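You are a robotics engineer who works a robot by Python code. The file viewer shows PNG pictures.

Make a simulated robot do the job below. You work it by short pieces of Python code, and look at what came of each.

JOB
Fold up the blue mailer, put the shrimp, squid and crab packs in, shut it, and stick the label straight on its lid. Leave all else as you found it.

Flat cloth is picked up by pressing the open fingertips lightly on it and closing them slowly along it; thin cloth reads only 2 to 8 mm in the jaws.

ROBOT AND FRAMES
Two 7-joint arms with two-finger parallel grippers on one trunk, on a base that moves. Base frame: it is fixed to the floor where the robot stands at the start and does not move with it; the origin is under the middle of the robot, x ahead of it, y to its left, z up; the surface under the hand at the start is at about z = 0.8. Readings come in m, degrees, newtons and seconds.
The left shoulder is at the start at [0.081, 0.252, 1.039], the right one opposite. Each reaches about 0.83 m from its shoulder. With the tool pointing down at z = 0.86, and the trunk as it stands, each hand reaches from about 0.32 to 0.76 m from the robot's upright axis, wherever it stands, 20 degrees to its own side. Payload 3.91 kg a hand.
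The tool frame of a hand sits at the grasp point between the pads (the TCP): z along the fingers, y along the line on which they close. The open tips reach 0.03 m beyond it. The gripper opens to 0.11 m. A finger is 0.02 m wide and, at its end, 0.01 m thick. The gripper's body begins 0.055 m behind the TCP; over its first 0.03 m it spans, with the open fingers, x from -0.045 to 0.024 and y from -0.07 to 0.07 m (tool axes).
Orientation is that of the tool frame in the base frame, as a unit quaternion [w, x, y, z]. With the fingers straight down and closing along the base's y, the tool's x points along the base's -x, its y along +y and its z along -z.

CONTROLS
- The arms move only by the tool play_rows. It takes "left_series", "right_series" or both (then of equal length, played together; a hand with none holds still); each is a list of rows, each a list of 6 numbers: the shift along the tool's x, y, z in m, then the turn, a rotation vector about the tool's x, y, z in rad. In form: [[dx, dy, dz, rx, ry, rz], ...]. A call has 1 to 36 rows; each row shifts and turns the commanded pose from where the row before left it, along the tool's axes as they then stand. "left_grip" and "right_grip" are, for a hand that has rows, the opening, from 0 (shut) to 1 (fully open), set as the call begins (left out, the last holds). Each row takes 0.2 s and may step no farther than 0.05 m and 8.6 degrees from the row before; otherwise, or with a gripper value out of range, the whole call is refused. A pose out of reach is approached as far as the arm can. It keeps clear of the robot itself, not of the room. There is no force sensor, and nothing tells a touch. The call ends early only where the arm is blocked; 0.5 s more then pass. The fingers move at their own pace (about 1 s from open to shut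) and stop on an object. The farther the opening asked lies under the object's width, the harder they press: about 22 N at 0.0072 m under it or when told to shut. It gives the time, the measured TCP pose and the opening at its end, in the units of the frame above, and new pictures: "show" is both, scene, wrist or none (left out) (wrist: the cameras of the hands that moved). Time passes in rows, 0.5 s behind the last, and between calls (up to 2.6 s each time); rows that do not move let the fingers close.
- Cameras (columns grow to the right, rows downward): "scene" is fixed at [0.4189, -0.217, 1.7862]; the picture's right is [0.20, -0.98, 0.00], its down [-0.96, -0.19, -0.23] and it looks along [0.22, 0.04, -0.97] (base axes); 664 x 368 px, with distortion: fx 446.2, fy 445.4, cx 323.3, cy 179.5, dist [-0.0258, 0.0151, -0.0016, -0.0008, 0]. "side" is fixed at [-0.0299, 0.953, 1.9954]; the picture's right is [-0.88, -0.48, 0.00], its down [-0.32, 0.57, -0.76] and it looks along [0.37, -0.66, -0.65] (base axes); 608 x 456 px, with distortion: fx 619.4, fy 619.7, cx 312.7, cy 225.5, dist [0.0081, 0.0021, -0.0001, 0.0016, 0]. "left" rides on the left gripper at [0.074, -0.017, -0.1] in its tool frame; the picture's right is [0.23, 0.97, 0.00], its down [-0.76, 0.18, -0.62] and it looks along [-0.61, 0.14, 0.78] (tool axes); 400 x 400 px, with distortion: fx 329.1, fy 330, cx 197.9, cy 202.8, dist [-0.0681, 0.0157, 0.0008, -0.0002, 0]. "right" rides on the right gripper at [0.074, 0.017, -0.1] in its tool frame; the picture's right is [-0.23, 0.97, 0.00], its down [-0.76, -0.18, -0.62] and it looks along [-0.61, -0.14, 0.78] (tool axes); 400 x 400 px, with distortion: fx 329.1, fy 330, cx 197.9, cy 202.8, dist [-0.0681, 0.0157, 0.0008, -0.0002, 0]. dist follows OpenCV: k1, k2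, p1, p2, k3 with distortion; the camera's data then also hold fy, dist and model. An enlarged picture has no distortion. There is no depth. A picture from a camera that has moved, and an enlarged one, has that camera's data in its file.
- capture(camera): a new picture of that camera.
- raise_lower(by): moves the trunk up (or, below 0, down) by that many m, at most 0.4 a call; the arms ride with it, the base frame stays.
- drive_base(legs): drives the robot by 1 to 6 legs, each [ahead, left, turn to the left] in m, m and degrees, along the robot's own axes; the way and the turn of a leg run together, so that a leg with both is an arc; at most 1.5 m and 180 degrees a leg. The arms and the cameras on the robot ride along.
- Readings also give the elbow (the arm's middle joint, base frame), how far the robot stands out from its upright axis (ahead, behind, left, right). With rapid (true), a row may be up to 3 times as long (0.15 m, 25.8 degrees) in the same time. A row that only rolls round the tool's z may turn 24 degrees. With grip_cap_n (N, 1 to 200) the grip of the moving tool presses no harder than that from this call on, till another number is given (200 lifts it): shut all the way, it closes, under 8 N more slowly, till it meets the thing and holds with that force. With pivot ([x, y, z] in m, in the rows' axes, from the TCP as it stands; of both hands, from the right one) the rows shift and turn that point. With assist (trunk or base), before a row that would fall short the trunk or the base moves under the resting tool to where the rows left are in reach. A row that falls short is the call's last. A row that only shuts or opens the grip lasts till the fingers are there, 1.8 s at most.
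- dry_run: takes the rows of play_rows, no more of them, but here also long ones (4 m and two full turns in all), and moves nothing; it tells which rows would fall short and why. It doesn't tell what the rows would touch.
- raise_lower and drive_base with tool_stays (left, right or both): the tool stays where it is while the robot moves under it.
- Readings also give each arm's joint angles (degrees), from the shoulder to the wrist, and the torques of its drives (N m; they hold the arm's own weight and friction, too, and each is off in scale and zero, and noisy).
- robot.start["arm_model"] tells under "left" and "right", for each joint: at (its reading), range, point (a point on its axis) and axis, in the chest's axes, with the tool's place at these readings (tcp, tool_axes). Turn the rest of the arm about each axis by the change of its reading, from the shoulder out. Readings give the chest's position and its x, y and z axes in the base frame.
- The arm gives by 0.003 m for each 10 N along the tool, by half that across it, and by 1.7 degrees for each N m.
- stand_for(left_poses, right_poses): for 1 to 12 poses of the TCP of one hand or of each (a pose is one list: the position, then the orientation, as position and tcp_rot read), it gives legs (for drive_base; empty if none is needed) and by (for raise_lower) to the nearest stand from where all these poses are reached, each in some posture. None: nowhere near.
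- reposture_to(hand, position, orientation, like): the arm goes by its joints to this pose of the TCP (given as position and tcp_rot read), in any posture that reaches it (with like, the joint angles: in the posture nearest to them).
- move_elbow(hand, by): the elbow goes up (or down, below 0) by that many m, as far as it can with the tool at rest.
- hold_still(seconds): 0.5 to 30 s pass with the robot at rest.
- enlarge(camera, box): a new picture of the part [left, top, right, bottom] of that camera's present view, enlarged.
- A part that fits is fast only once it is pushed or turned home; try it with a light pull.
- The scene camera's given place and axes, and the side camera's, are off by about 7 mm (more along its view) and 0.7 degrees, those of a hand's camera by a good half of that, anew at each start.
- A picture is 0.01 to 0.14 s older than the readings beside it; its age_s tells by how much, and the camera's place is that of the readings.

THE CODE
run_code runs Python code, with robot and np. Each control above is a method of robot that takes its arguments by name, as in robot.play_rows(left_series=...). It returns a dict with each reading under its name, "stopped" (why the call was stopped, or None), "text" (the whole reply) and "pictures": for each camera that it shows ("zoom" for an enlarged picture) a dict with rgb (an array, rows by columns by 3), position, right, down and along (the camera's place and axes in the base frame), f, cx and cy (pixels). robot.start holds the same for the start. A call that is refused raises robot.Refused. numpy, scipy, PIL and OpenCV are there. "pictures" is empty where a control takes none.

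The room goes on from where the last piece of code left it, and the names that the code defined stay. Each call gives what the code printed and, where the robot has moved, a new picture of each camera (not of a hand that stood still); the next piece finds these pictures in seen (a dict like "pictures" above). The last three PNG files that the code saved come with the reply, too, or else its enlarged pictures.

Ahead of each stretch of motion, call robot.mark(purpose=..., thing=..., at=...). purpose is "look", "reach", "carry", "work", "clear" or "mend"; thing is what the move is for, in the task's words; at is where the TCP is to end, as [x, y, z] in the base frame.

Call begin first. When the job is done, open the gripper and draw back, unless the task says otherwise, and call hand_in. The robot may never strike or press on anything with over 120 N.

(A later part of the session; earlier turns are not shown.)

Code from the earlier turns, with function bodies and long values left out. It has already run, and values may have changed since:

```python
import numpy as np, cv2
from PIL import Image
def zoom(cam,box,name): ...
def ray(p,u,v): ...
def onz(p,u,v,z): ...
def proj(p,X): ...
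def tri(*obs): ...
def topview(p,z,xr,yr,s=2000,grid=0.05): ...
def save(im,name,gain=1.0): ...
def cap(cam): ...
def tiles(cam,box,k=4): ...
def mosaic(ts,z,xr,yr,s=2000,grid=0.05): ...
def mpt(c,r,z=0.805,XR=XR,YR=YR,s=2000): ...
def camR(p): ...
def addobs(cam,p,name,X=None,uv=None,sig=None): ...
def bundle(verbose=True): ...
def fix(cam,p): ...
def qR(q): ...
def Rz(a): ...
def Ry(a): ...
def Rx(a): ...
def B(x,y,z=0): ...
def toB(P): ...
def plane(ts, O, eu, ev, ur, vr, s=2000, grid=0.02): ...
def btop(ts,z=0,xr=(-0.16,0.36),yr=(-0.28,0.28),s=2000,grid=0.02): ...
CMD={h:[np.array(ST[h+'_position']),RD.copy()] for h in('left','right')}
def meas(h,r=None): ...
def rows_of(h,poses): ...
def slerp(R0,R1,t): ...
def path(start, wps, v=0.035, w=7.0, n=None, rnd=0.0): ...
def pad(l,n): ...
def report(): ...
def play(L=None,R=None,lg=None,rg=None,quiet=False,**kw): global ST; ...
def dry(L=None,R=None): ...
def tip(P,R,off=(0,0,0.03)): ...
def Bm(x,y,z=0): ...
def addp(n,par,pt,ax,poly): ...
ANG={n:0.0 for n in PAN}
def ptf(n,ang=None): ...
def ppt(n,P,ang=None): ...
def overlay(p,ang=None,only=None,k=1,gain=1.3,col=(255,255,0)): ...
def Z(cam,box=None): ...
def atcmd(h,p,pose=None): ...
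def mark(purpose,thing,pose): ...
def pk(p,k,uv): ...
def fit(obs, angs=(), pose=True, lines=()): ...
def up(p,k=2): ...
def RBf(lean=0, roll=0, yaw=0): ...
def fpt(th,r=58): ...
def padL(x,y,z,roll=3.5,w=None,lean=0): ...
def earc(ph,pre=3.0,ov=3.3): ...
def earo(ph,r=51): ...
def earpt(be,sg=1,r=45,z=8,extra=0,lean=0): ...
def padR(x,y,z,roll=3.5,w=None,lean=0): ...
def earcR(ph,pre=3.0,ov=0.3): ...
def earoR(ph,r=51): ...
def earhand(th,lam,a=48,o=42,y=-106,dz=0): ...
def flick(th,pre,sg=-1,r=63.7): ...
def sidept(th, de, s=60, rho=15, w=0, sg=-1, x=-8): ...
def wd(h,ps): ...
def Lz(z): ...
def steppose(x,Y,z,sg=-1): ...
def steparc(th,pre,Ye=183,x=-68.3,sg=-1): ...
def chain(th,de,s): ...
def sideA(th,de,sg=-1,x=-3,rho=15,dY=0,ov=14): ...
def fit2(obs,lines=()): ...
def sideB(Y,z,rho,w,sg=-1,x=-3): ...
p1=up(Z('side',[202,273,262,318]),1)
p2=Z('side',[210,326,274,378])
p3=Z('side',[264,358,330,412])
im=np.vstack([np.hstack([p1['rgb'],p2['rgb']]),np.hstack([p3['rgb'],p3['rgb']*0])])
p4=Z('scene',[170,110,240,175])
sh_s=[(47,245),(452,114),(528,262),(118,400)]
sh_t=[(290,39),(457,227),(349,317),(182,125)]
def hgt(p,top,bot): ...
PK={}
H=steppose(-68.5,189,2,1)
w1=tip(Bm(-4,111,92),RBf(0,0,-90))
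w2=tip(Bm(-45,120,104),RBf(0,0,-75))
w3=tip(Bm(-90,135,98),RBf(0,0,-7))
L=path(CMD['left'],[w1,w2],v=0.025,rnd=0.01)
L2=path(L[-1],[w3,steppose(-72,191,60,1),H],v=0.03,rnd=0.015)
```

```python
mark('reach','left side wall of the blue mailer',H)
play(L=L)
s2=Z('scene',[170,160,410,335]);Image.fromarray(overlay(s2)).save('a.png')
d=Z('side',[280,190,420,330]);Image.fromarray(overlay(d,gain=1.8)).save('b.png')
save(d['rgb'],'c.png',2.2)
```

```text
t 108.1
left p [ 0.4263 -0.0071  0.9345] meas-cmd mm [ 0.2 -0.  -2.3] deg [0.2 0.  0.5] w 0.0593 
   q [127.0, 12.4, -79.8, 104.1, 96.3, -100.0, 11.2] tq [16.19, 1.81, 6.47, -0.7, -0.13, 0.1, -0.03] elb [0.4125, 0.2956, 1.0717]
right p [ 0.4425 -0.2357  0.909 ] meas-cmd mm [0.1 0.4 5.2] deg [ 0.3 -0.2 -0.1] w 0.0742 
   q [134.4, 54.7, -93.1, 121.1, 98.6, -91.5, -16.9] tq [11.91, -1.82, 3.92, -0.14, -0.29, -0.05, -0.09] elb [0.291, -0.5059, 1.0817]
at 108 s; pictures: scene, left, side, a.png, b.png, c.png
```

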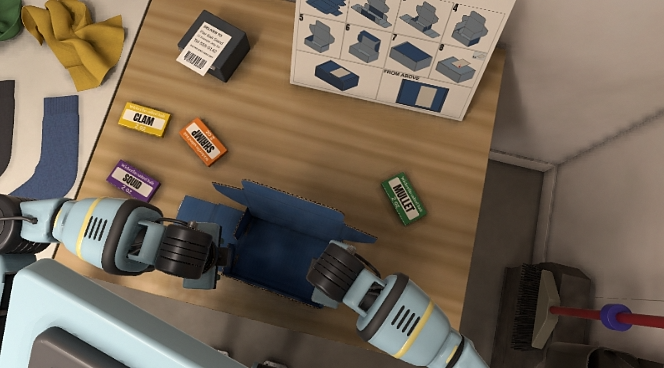

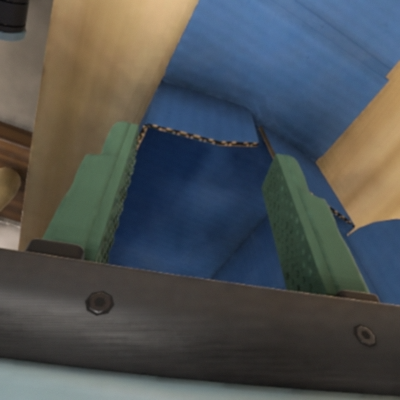

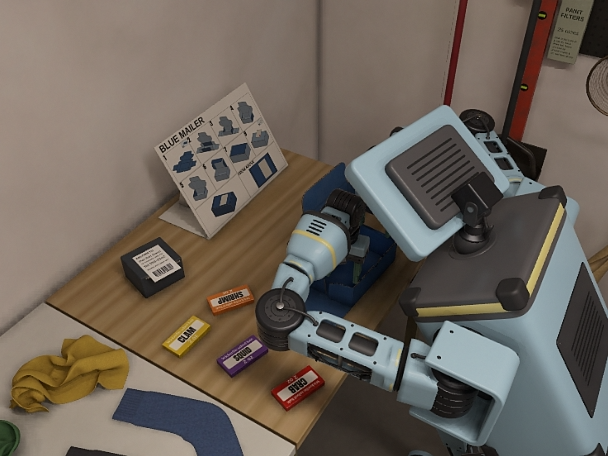

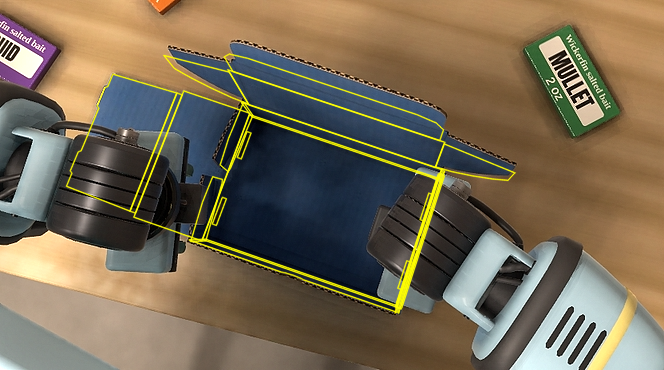

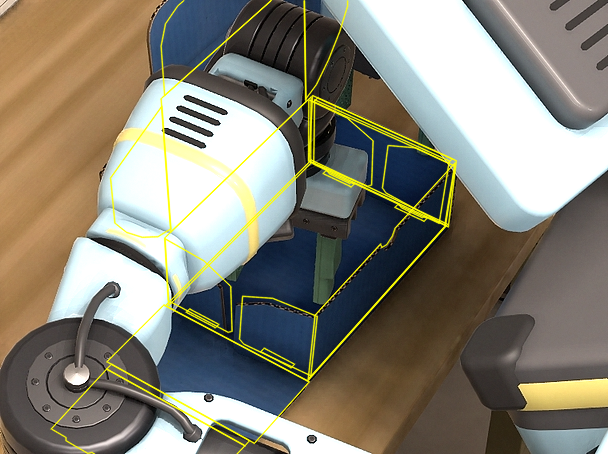

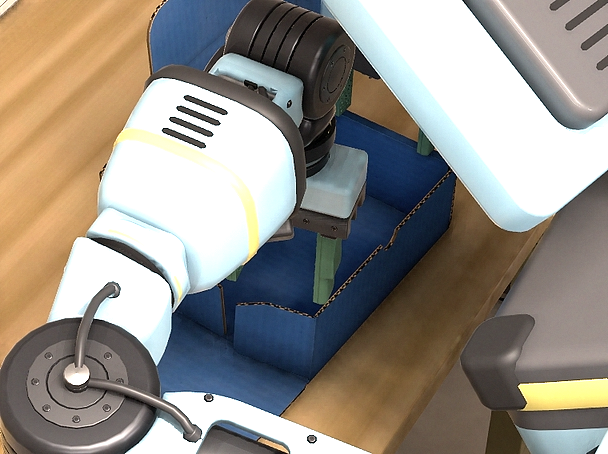

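```python
l=Z('left');lq=atcmd('left',l,meas('left'))
Image.fromarray(overlay(l,k=2)).save('a.png')
d2=Z('side',[310,260,370,315]);Image.fromarray(np.hstack([overlay(d2,gain=2.2),np.clip(d2['rgb']*2.6,0,255).astype(np.uint8)])).save('b.png')
s3=Z('scene',[195,175,295,290]);Image.fromarray(np.vstack([overlay(s3,gain=1.8),np.clip(s3['rgb']*2.0,0,255).astype(np.uint8)])).save('c.png')
```

```text
at 108 s; pictures: a.png, b.png, c.png
```

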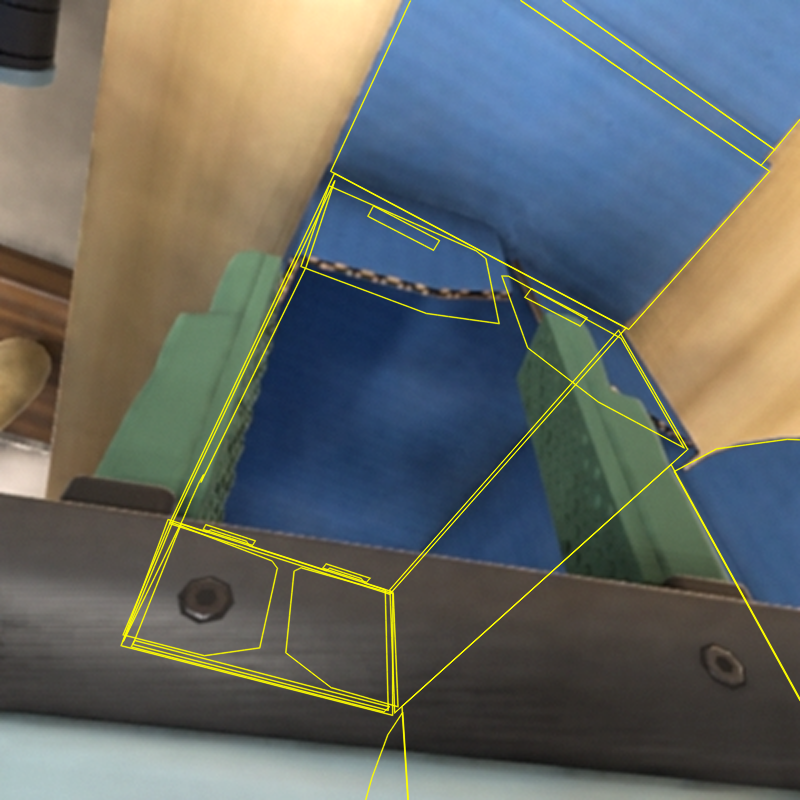

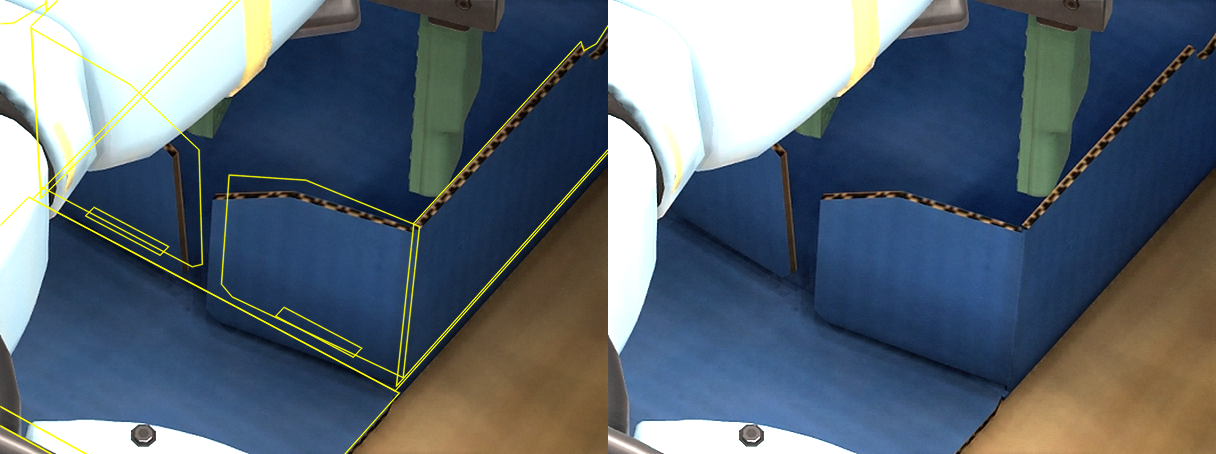

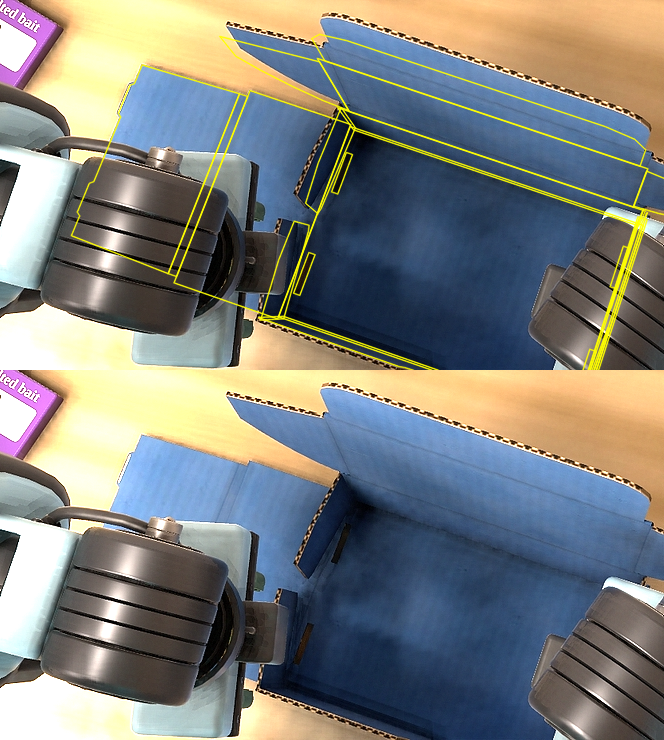

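```python
obs=[(d2,(214,196),'feL',(-126,170,-1.35)),(d2,(294,193),'feL',(-139,144,-1.35)),(d2,(413,228),'feL',(-141.5,105.3,-1.35)),
(d2,(207,308),'feL',(-76,170,-2.7)),(d2,(181,152),'beL',(126,170,-1.35)),(d2,(186,270),'beL',(76,170,-1.35)),
(d2,(582,47),'front',(-143.5,11,-1.35)),
(s3,(296,566-370),'beL',(126,170,-1.35)),(s3,(279,590-370),'feL',(-126,170,-1.35)),(s3,(258,687-370),'front',(-143.5,105.5,-1.35)),(s3,(338,475-370),'back',(144.3,105.5,-1.35)),
(s3,(141,435-370),'inL',(63.3,263.5,0)),(s3,(250,461-370),'outL',(70.5,184.3,0)),(s3,(227,394-370),'flL',(249,163.5,-1.35)),(d2,(390,398),'outL',(-70.5,108.3,0))]
fit(obs,('front','back','feL','beL','lid'),pose=False)
for n,P in (('feL',[(-76,170,-2.7),(-72.5,166,-2.7),(-126,170,-2.7)]),('beL',[(76,170,-2.7),(72.5,166,-2.7),(126,170,-2.7)])):
    print(n,np.round([toB(x)*1000 for x in ppt(n,np.array(P))],1))
```

```text
box [ 0.4567 -0.1315  0.8028] -6.72 {'front': np.float64(88.3), 'back': np.float64(86.1), 'feL': np.float64(78.0), 'beL': np.float64(83.5), 'lid': np.float64(-2.4)} res [ 0.3 -0.   0.1 -0.2 -0.1 -0.  -0.7 -0.3  0.   0.5  0.3  0.  -0.4  0.7 -0.8 -0.8  0.1 -0.4  0.3 -1.   1.  -0.2 -0.4 -0.1  1.7  0.   0.1 -0.9  0.2
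  0.1  1.7 -0.3  0.2  0.5 -0.3 -0.1  0.6  0.4  0.2  0.2  1.3  0.4 -1.8 -2.3  1.2]
feL [[ -6.2 120.1   7.5]
 [-10.  119.3   3.9]
 [ -7.7 120.1  57.5]]
beL [[  5.5 114.1  10.1]
 [  9.2 113.6   6.3]
 [  8.9 114.1  59.9]]
at 108 s; pictures: none, as the robot has not moved
```

```python
L2=path(CMD['left'],[w3,steppose(-72,191,55,1),H],v=0.03,w=8,rnd=0.02)
play(L=L2,lg=1.0)
l=Z('left');
pt=ppt('outL',np.array([[-70.5,184.3,0]]))[0];uv=proj(l,pt[None])[0];print(uv)
l2=Z('left',[uv[0]-45,uv[1]-45,uv[0]+45,uv[1]+45])
Image.fromarray(overlay(l,k=2)).save('a.png');save(up(l2,2)['rgb'],'b.png',1.2)
```

```text
t 111.0
left p [0.3883 0.013  0.835 ] meas-cmd mm [ 0.3 -0.1  0.2] deg [0.  0.  0.2] w 0.1098 
   q [122.4, 17.1, -91.3, 116.1, 88.3, -89.1, 85.5] tq [15.43, 0.83, 6.49, 0.1, -0.15, 0.24, 0.03] elb [0.4082, 0.3202, 1.0327]
right p [ 0.4425 -0.2358  0.909 ] meas-cmd mm [0.1 0.3 5.2] deg [ 0.3 -0.2 -0.1] w 0.0742 
   q [137.5, 54.6, -95.6, 121.2, 99.9, -90.5, -17.1] tq [11.23, -1.88, 3.93, -0.63, -0.3, 0.15, -0.07] elb [0.2911, -0.5055, 1.0875]
[291.7853 191.1178]
at 111 s; pictures: scene, left, side, a.png, b.png
```

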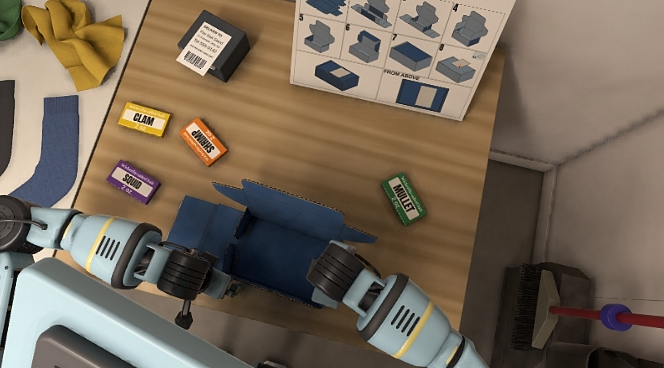

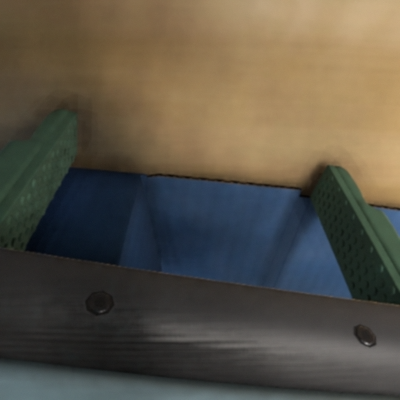

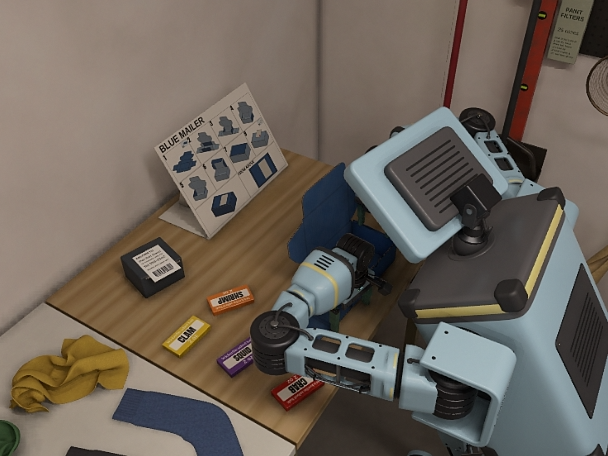

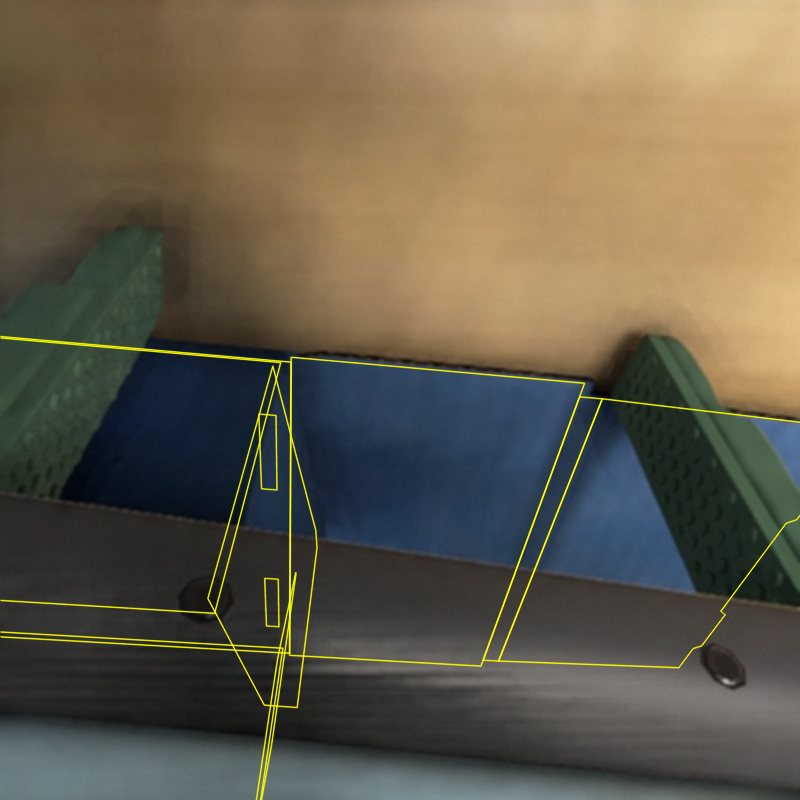

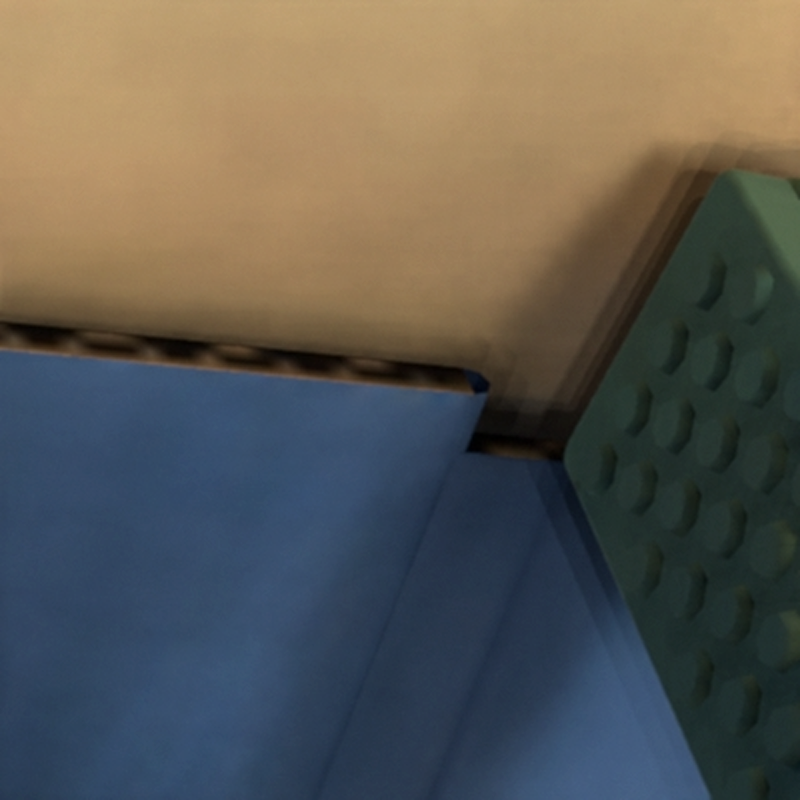

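```python
q=atcmd('left',up(l2,2))
for uv in ((489,392),(468,452),(0,350),(560,461)):
    print(uv,np.round(toB(onz(q,*uv,0.8028))*1000,1))
print('finger',np.round(toB(onz(q,564,458,0.8048))*1000,1),np.round(toB(onz(q,722,172,0.8048))*1000,1))
print(meas('left')[0],CMD['left'][0])
F=lambda Ye,x=-68.3:[steppose(x,Ye+3.5,-2.6,1),steppose(x,Ye-1.5,-2.7,1),steppose(x,Ye-4,-2.7,1),steparc(25,3.0,Ye,x,1),steparc(54,2.5,Ye,x,1),steparc(59,2.0,Ye,x,1),steppose(-76,152,62,1)]
dry(L=F(185))
```

```text
(489, 392) [-71.2 185.2  -0. ]
(468, 452) [-66.9 185.3  -0. ]
(0, 350) [-71.1 157.5  -0. ]
(560, 461) [-66.9 190.7  -0. ]
finger [-68.5 189.8   2. ] [-87.6 192.    2. ]
[0.3883 0.013  0.835 ] [0.388  0.0131 0.8348]
every row is in reach
at 111 s; pictures: scene, side
```

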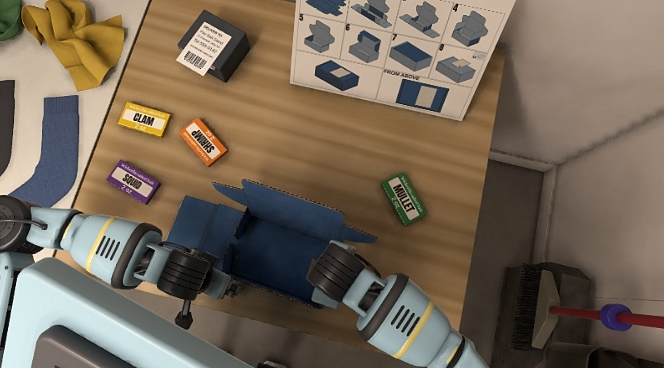

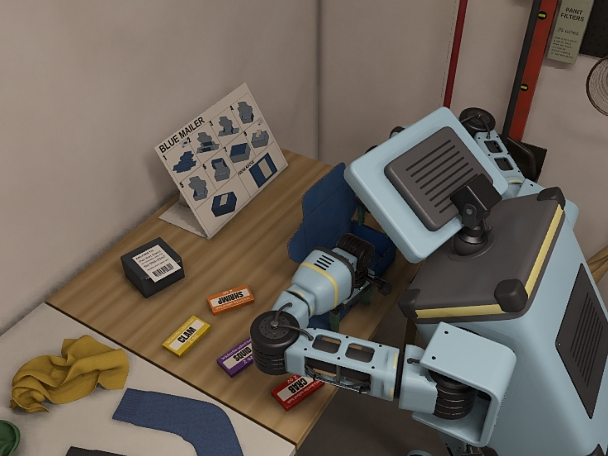

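```python
L=F(184.5,-68.6)
mark('work','left side wall of the blue mailer',L[-1])
play(L=L)
s2=Z('scene',[150,160,390,335]);Image.fromarray(overlay(s2)).save('a.png')
d=Z('side',[260,210,400,350]);save(d['rgb'],'b.png',2.0)
```

```text
t 112.7
left p [ 0.3773 -0.0235  0.894 ] meas-cmd mm [ 1.  -0.8 -0.8] deg [-0.  -0.1  0.2] w 0.1098 
   q [127.5, 10.4, -85.9, 112.2, 95.4, -92.9, 88.5] tq [16.05, 1.95, 6.54, -0.85, -0.08, 0.22, 0.01] elb [0.4121, 0.2818, 1.0645]
right p [ 0.4431 -0.2352  0.9075] meas-cmd mm [0.7 0.9 3.7] deg [ 0.2 -0.  -0.2] w 0.0747 
   q [137.4, 54.5, -95.8, 121.0, 99.7, -90.5, -17.0] tq [12.12, -2.54, 4.54, -0.36, 0.05, 0.33, -0.1] elb [0.2936, -0.504, 1.0899]
at 113 s; pictures: scene, left, side, a.png, b.png
```

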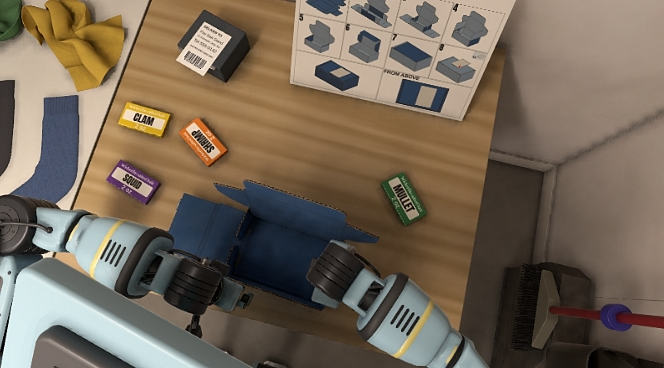

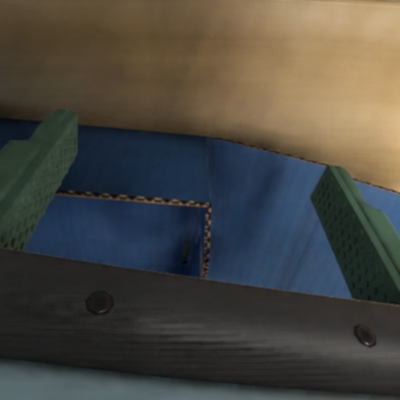

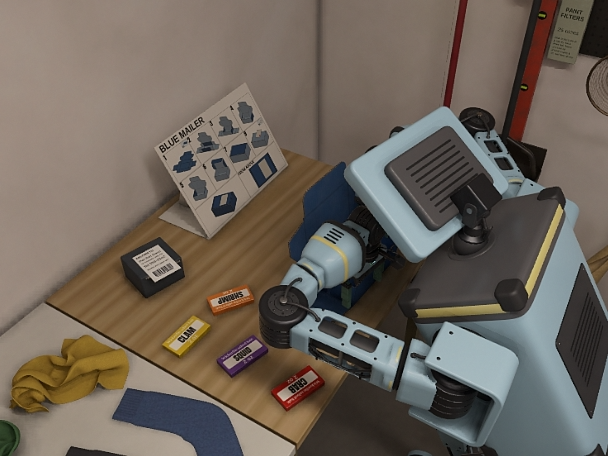

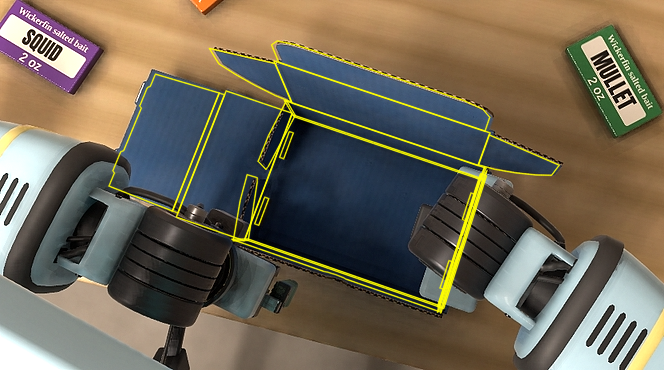

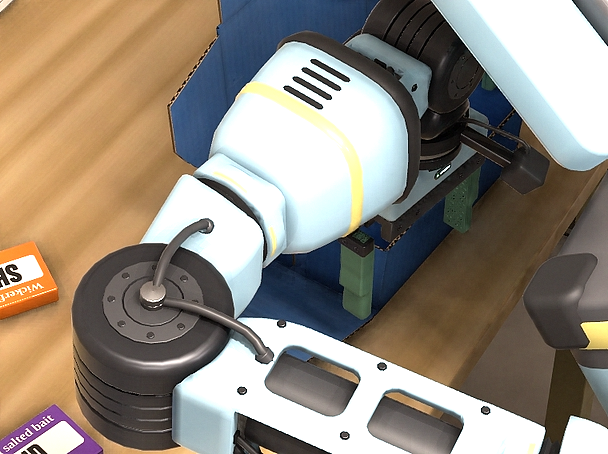

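```python
l=Z('left');Image.fromarray(overlay(l,k=2)).save('a.png')
s3=Z('scene',[160,175,280,285]);s3=up(s3,2);save(s3['rgb'],'b.png',1.7)
s4=Z('scene',[270,215,390,320]);s4=up(s4,2);save(s4['rgb'],'c.png',1.7)
```

```text
at 113 s; pictures: a.png, b.png, c.png
```

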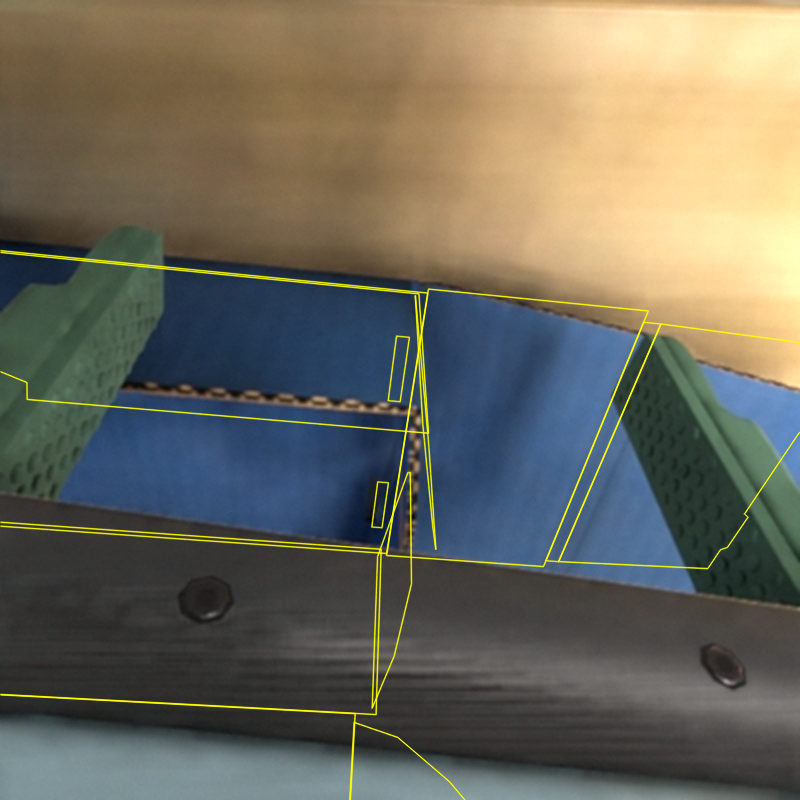

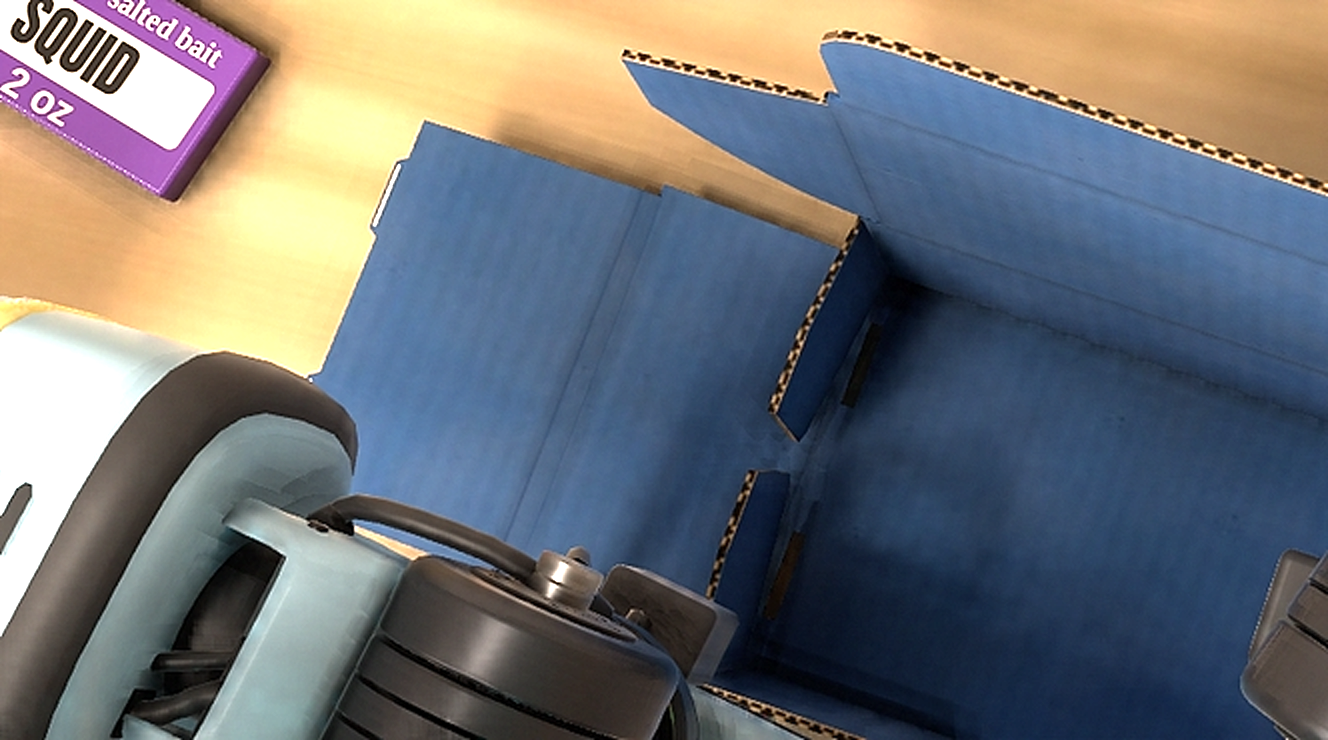

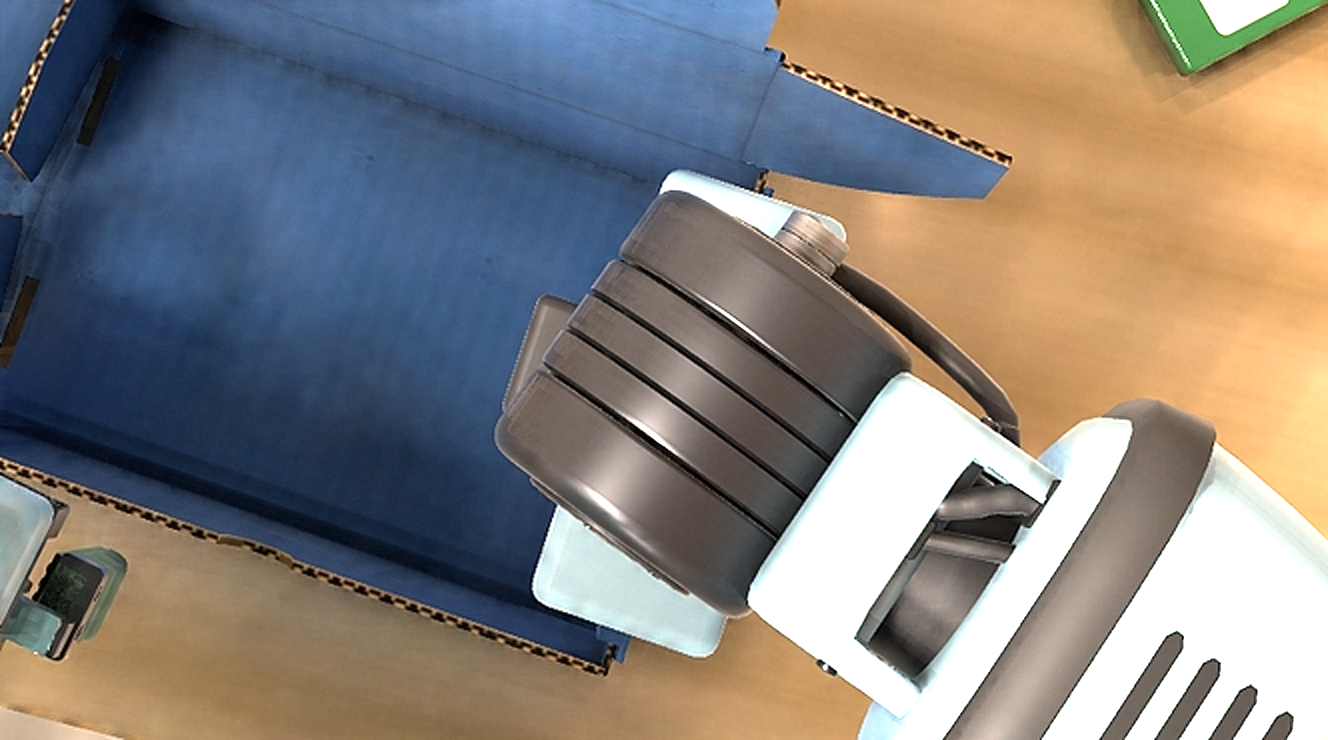

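```python
lq=up(atcmd('left',l),2)
obs=[(s3,(426,121),'inL',(63.3,263.5,0)),(s3,(665,185),'outL',(70.5,184.3,0)),(s3,(860,219),'back',(144.3,105.5,-1.35)),(s3,(623,53),'flL',(249,163.5,-1.35)),
(s3,(773,408),'beL',(126,170,-1.35)),(s3,(752,472),'feL',(-126,170,-1.35)),(s3,(796,440),'beL',(76,170,-1.35)),
(s3,(703,686),'front',(-143.5,105.5,-1.35)),(s4,(608,671),'front',(-143.5,-105.5,-1.35)),(s4,(1012,161),'flR',(249,-163.5,-1.35)),
(s3,(848,405),'base',(22,102,0)),(s3,(798,534),'base',(-22,102,0)),
(lq,(420,411),'front',(-143.5,105.5,-1.35)),(lq,(428,284),'outL',(-70.5,108.3,-1))]
lines=[(lq,(600,322),'outL',(-70.5,108.3,0),(-70.5,184.3,0)),(lq,(795,392),'inL',(-66,190.5,0),(-63.3,263.5,0)),(lq,(130,387),'front',(-143.5,105.5,-1.35),(-143.5,11,-1.35))]
fit(obs,('front','back','feL','beL','lid','outL'),lines=lines)
Image.fromarray(overlay(lq)).save('a.png');Image.fromarray(overlay(s3,gain=1.6)).save('b.png')
```

```text
box [ 0.4563 -0.1353  0.8028] -6.64 {'front': np.float64(85.8), 'back': np.float64(85.0), 'feL': np.float64(84.5), 'beL': np.float64(84.0), 'lid': np.float64(-0.7), 'outL': np.float64(16.1)} res [ 0.1  0.6  0.2  0.1 -0.1 -0.   1.3  0.4  0.2  0.1  0.6  0.2 -1.3  0.1 -0.1  0.4 -0.   0.  -0.3  0.3  0.   0.3  5.6  1.2 -0.7  0.2  0.  -0.1 -0.5
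  0.  -0.6  0.1 -0.   0.3 -0.6 -0.1  0.1 -1.8  0.  -0.4 -4.6 -0.5  1.4 -0.8 -0.4]
at 113 s; pictures: a.png, b.png
```

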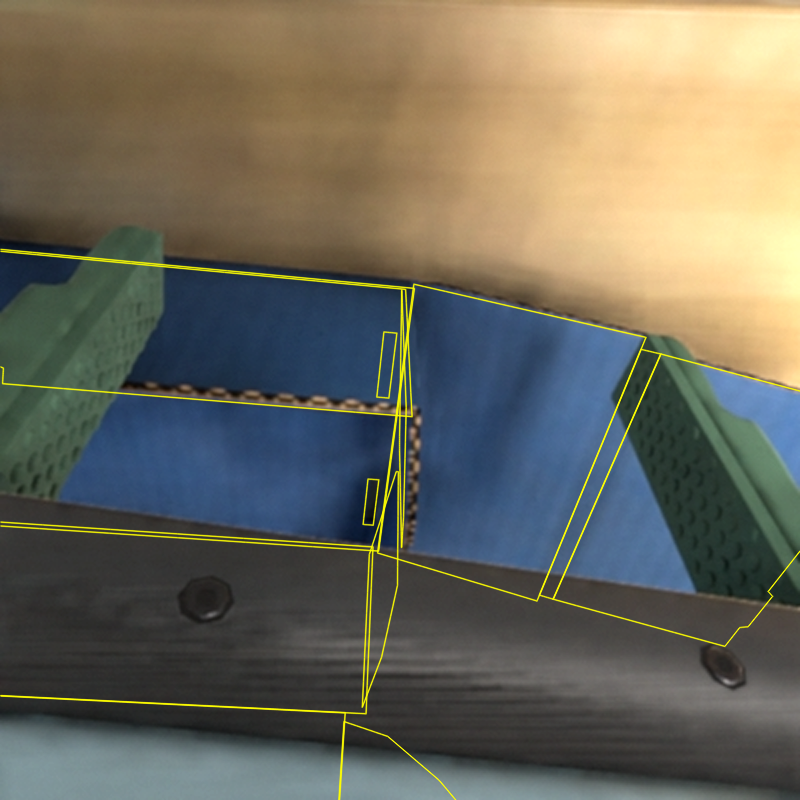

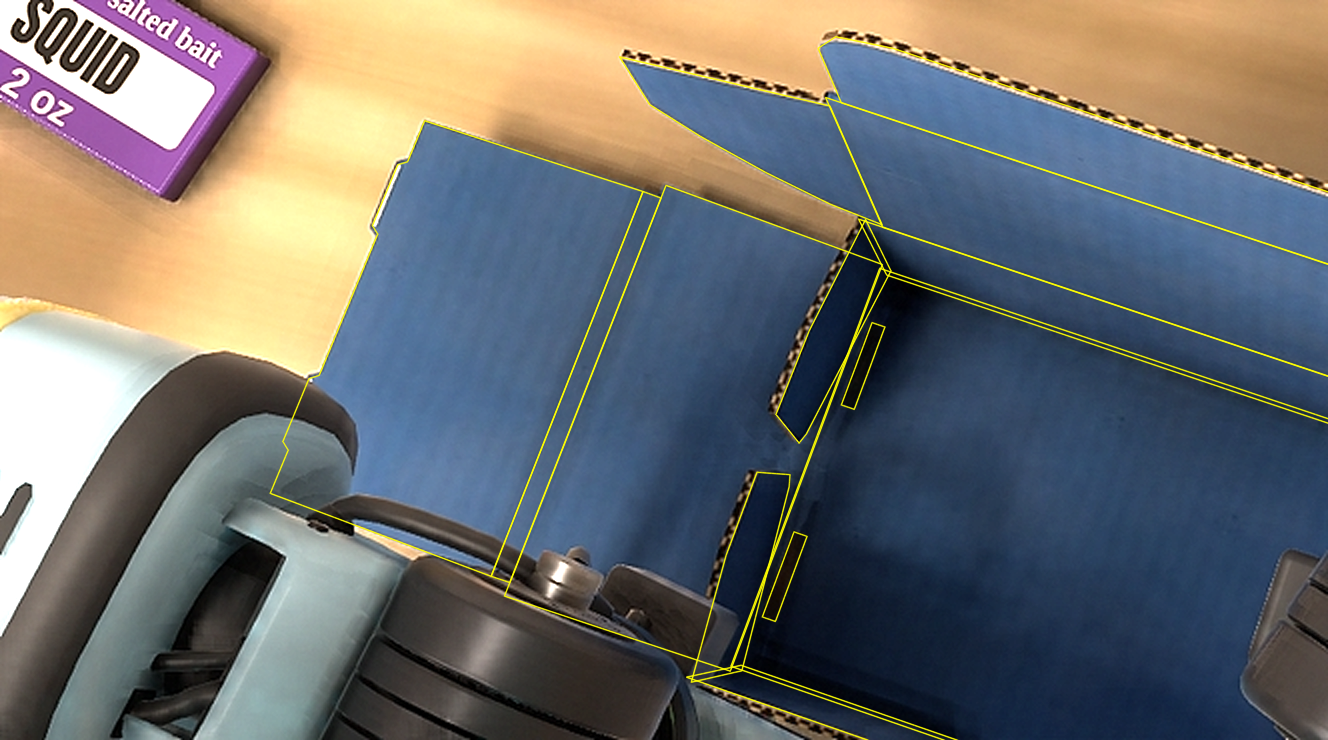

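```python
WS=0.066
wps=[tip(Bm(-95,200,60),RBf(0,6,-2)),tip(Bm(-85,312,42),RBf(0,13)),tip(Bm(-45,312,23),RBf(0,15)),sideA(16,0,1,x=-12,dY=8,ov=12)]
La=path(CMD['left'],wps,v=0.035,w=7,rnd=0.015)
Lb=[sideA(16,0,1,x=-10,dY=1,ov=12),sideA(18,2,1,x=-10,ov=13),sideA(22,6,1,x=-9),sideA(29,13,1,x=-6)]
for P,R in La+Lb:
    print([np.round(toB(P+R@np.array([0,y,0.03]))*1000).tolist() for y in (-0.043,0.043)])
print(wd('left',La+Lb))
print({n:np.round([toB(x)*1000 for x in PK[n]]).tolist() for n in PK})
```

```text
[[-98.0, 76.0, 62.0], [-88.0, 161.0, 61.0]]
[[-97.0, 108.0, 63.0], [-90.0, 193.0, 59.0]]
[[-97.0, 140.0, 64.0], [-92.0, 225.0, 57.0]]
[[-95.0, 171.0, 63.0], [-92.0, 257.0, 53.0]]
[[-92.0, 203.0, 59.0], [-90.0, 288.0, 46.0]]
[[-89.0, 235.0, 56.0], [-88.0, 319.0, 40.0]]
[[-83.0, 264.0, 51.0], [-83.0, 348.0, 32.0]]
[[-59.0, 270.0, 40.0], [-59.0, 354.0, 19.0]]
[[-28.0, 266.0, 31.0], [-28.0, 350.0, 9.0]]
[[-12.0, 263.0, 29.0], [-12.0, 346.0, 6.0]]
[[-10.0, 256.0, 29.0], [-10.0, 339.0, 6.0]]
[[-10.0, 252.0, 35.0], [-10.0, 335.0, 13.0]]
[[-9.0, 246.0, 49.0], [-9.0, 329.0, 27.0]]
[[-6.0, 231.0, 73.0], [-6.0, 314.0, 51.0]]
[0.394 0.373 0.355 0.342 0.334 0.331 0.335 0.36  0.39  0.406 0.408 0.408 0.409 0.414]
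{'shrimp': [[245.0, 308.0, 11.0], [191.0, 213.0, 11.0], [142.0, 241.0, 11.0], [195.0, 336.0, 11.0]], 'squid': [[92.0, 437.0, 11.0], [70.0, 331.0, 11.0], [15.0, 342.0, 11.0], [36.0, 448.0, 11.0]], 'crab': [[-64.0, 430.0, 11.0], [-91.0, 325.0, 11.0], [-146.0, 339.0, 11.0], [-118.0, 443.0, 11.0]]}
at 113 s; pictures: none, as the robot has not moved
```

```python
mark('reach','free edge of the left side wall',La[-1])
play(L=La,lg=WS/0.11,quiet=True)
mark('work','left side wall of the blue mailer',Lb[-1])
play(L=Lb)
ANG['outL']=29;ANG['rollL']=6.5;ANG['inL']=6.5
l=Z('left');Image.fromarray(overlay(l,k=2)).save('a.png')
s2=Z('scene',[130,160,390,335]);Image.fromarray(overlay(s2)).save('b.png')
```

```text
t 116.4
left p [0.4841 0.1435 0.8945] meas-cmd mm [ 1.3 -0.6  0.4] deg [ 0.  -0.2  0.1] w 0.0657 
   q [121.7, 43.7, -80.5, 110.6, 98.9, -85.0, 60.5] tq [15.37, 0.54, 6.88, 0.51, 0.08, 0.67, 0.14] elb [0.3446, 0.4592, 1.0337]
right p [ 0.4431 -0.2352  0.9075] meas-cmd mm [0.7 0.9 3.7] deg [ 0.   0.  -0.1] w 0.0747 
   q [137.7, 54.5, -95.6, 121.0, 100.0, -90.8, -16.9] tq [12.27, -2.14, 4.36, -0.21, 0.05, 0.46, -0.12] elb [0.2941, -0.5037, 1.0874]
at 116 s; pictures: scene, left, side, a.png, b.png
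```

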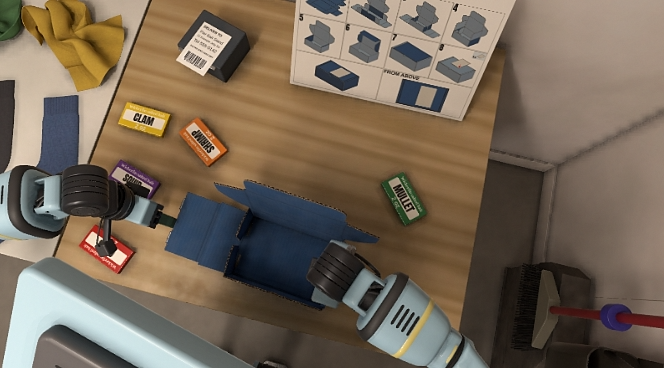

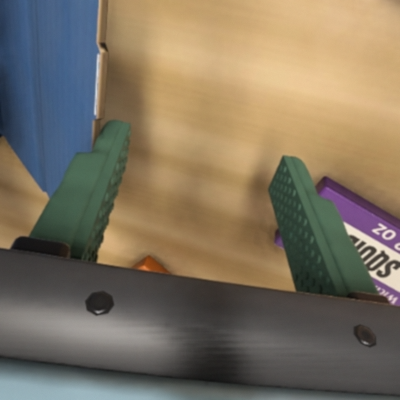

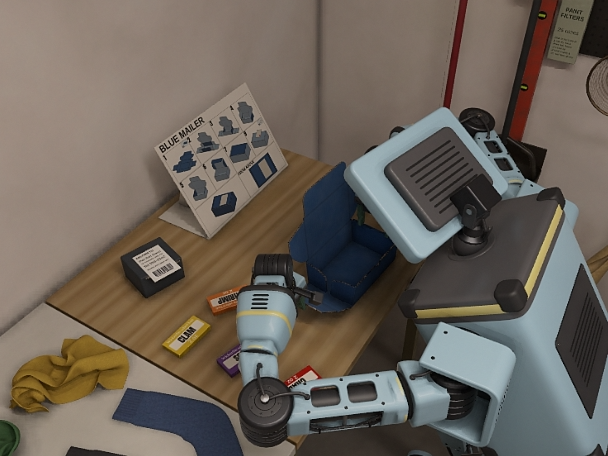

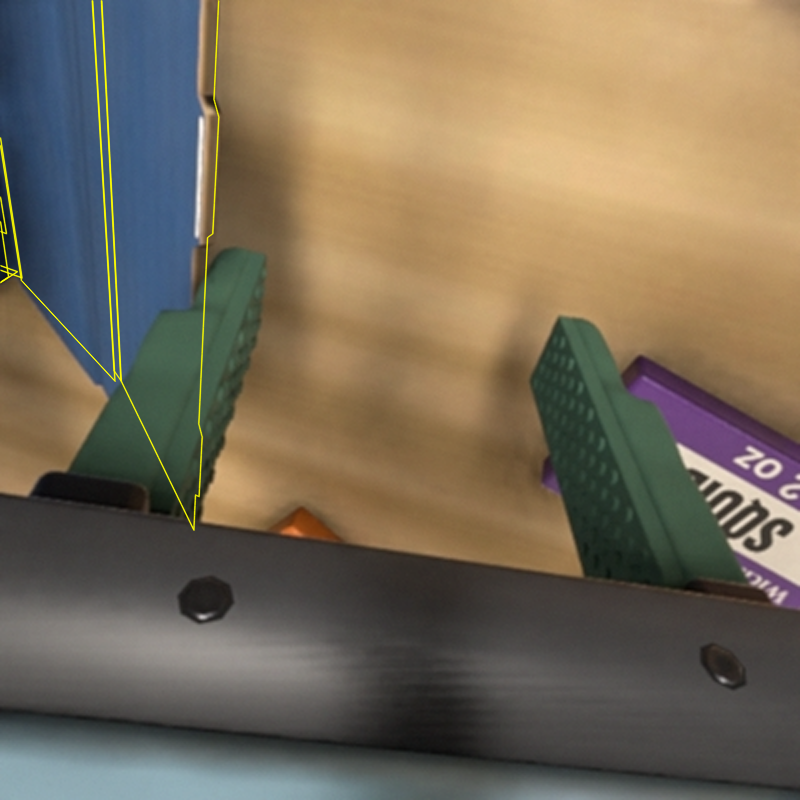

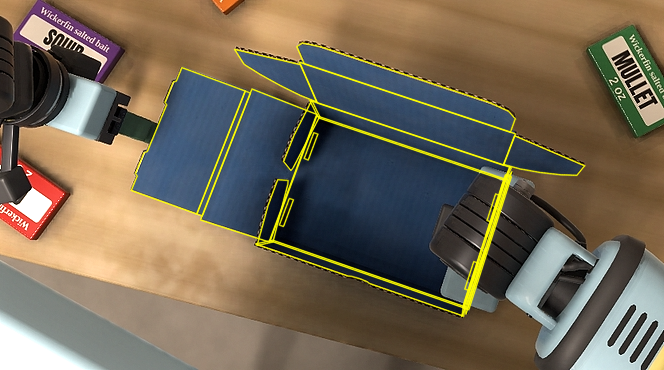

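```python
La=[sideA(th,de,1) for th,de in ((38,22),(47,31),(55,40),(63,48),(72,56),(78,64),(82,75))]+[sideB(62,88,15,66,1),sideB(56,76,14,66,1),sideB(52,66,11,66,1)]
prev=CMD['left'][0]
for P,R in La:
    print([np.round(toB(P+R@np.array([0,y,0.03]))*1000).tolist() for y in (-0.043,-0.033,0.033)],round(np.linalg.norm(P-prev)*1000));prev=P
dry(L=La)
```

```text
[[-3.0, 206.0, 99.0], [-3.0, 216.0, 97.0], [-3.0, 280.0, 80.0]] 36
[[-3.0, 177.0, 117.0], [-3.0, 186.0, 114.0], [-3.0, 250.0, 97.0]] 35
[[-3.0, 149.0, 125.0], [-3.0, 159.0, 122.0], [-3.0, 223.0, 105.0]] 28
[[-3.0, 123.0, 127.0], [-3.0, 132.0, 124.0], [-3.0, 196.0, 107.0]] 27
[[-3.0, 94.0, 123.0], [-3.0, 104.0, 120.0], [-3.0, 168.0, 103.0]] 29
[[-3.0, 75.0, 114.0], [-3.0, 85.0, 112.0], [-3.0, 148.0, 95.0]] 21
[[-3.0, 60.0, 103.0], [-3.0, 70.0, 100.0], [-3.0, 134.0, 83.0]] 19
[[-3.0, 52.0, 91.0], [-3.0, 62.0, 88.0], [-3.0, 126.0, 71.0]] 14
[[-3.0, 46.0, 78.0], [-3.0, 56.0, 76.0], [-3.0, 120.0, 60.0]] 13
[[-3.0, 42.0, 68.0], [-3.0, 52.0, 66.0], [-3.0, 117.0, 53.0]] 9
every row is in reach
at 116 s; pictures: scene, side
```

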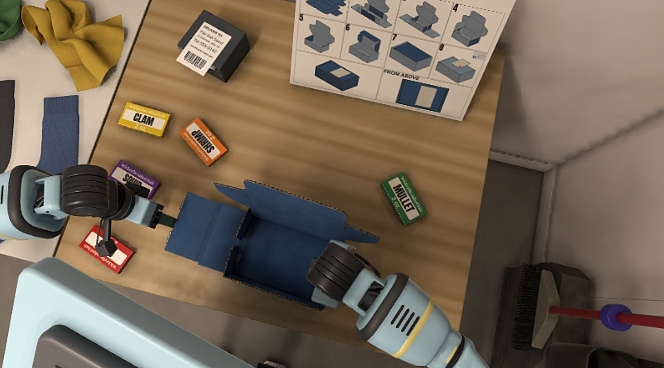

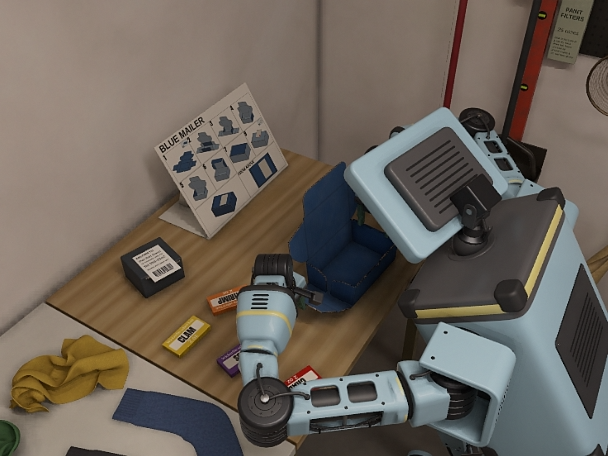

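```python
mark('work','left side wall of the blue mailer',La[-1])
play(L=La)
ANG['outL']=88;ANG['rollL']=52;ANG['inL']=52
l=Z('left');Image.fromarray(overlay(l,k=2)).save('a.png')
s2=Z('scene',[170,160,410,335]);Image.fromarray(overlay(s2)).save('b.png')
d=Z('side',[280,200,420,330]);save(d['rgb'],'c.png',2.0)
```

```text
t 118.8
left p [ 0.4654 -0.0466  0.8923] meas-cmd mm [ 1.7 -1.1  0.3] deg [ 0.1 -0.2  0.3] w 0.0658 
   q [125.0, 11.9, -85.1, 96.8, 93.9, -84.3, 78.6] tq [17.21, 1.34, 5.61, -0.47, -0.14, 0.33, 0.05] elb [0.4123, 0.2904, 1.0505]
right p [ 0.4431 -0.2351  0.9075] meas-cmd mm [0.7 1.  3.7] deg [ 0.1 -0.1 -0.1] w 0.0747 
   q [137.5, 54.5, -95.7, 121.0, 99.8, -90.6, -17.0] tq [11.58, -2.25, 4.39, -0.22, -0.03, 0.31, -0.11] elb [0.2938, -0.5059, 1.0906]
at 119 s; pictures: scene, left, side, a.png, b.png, c.png
```

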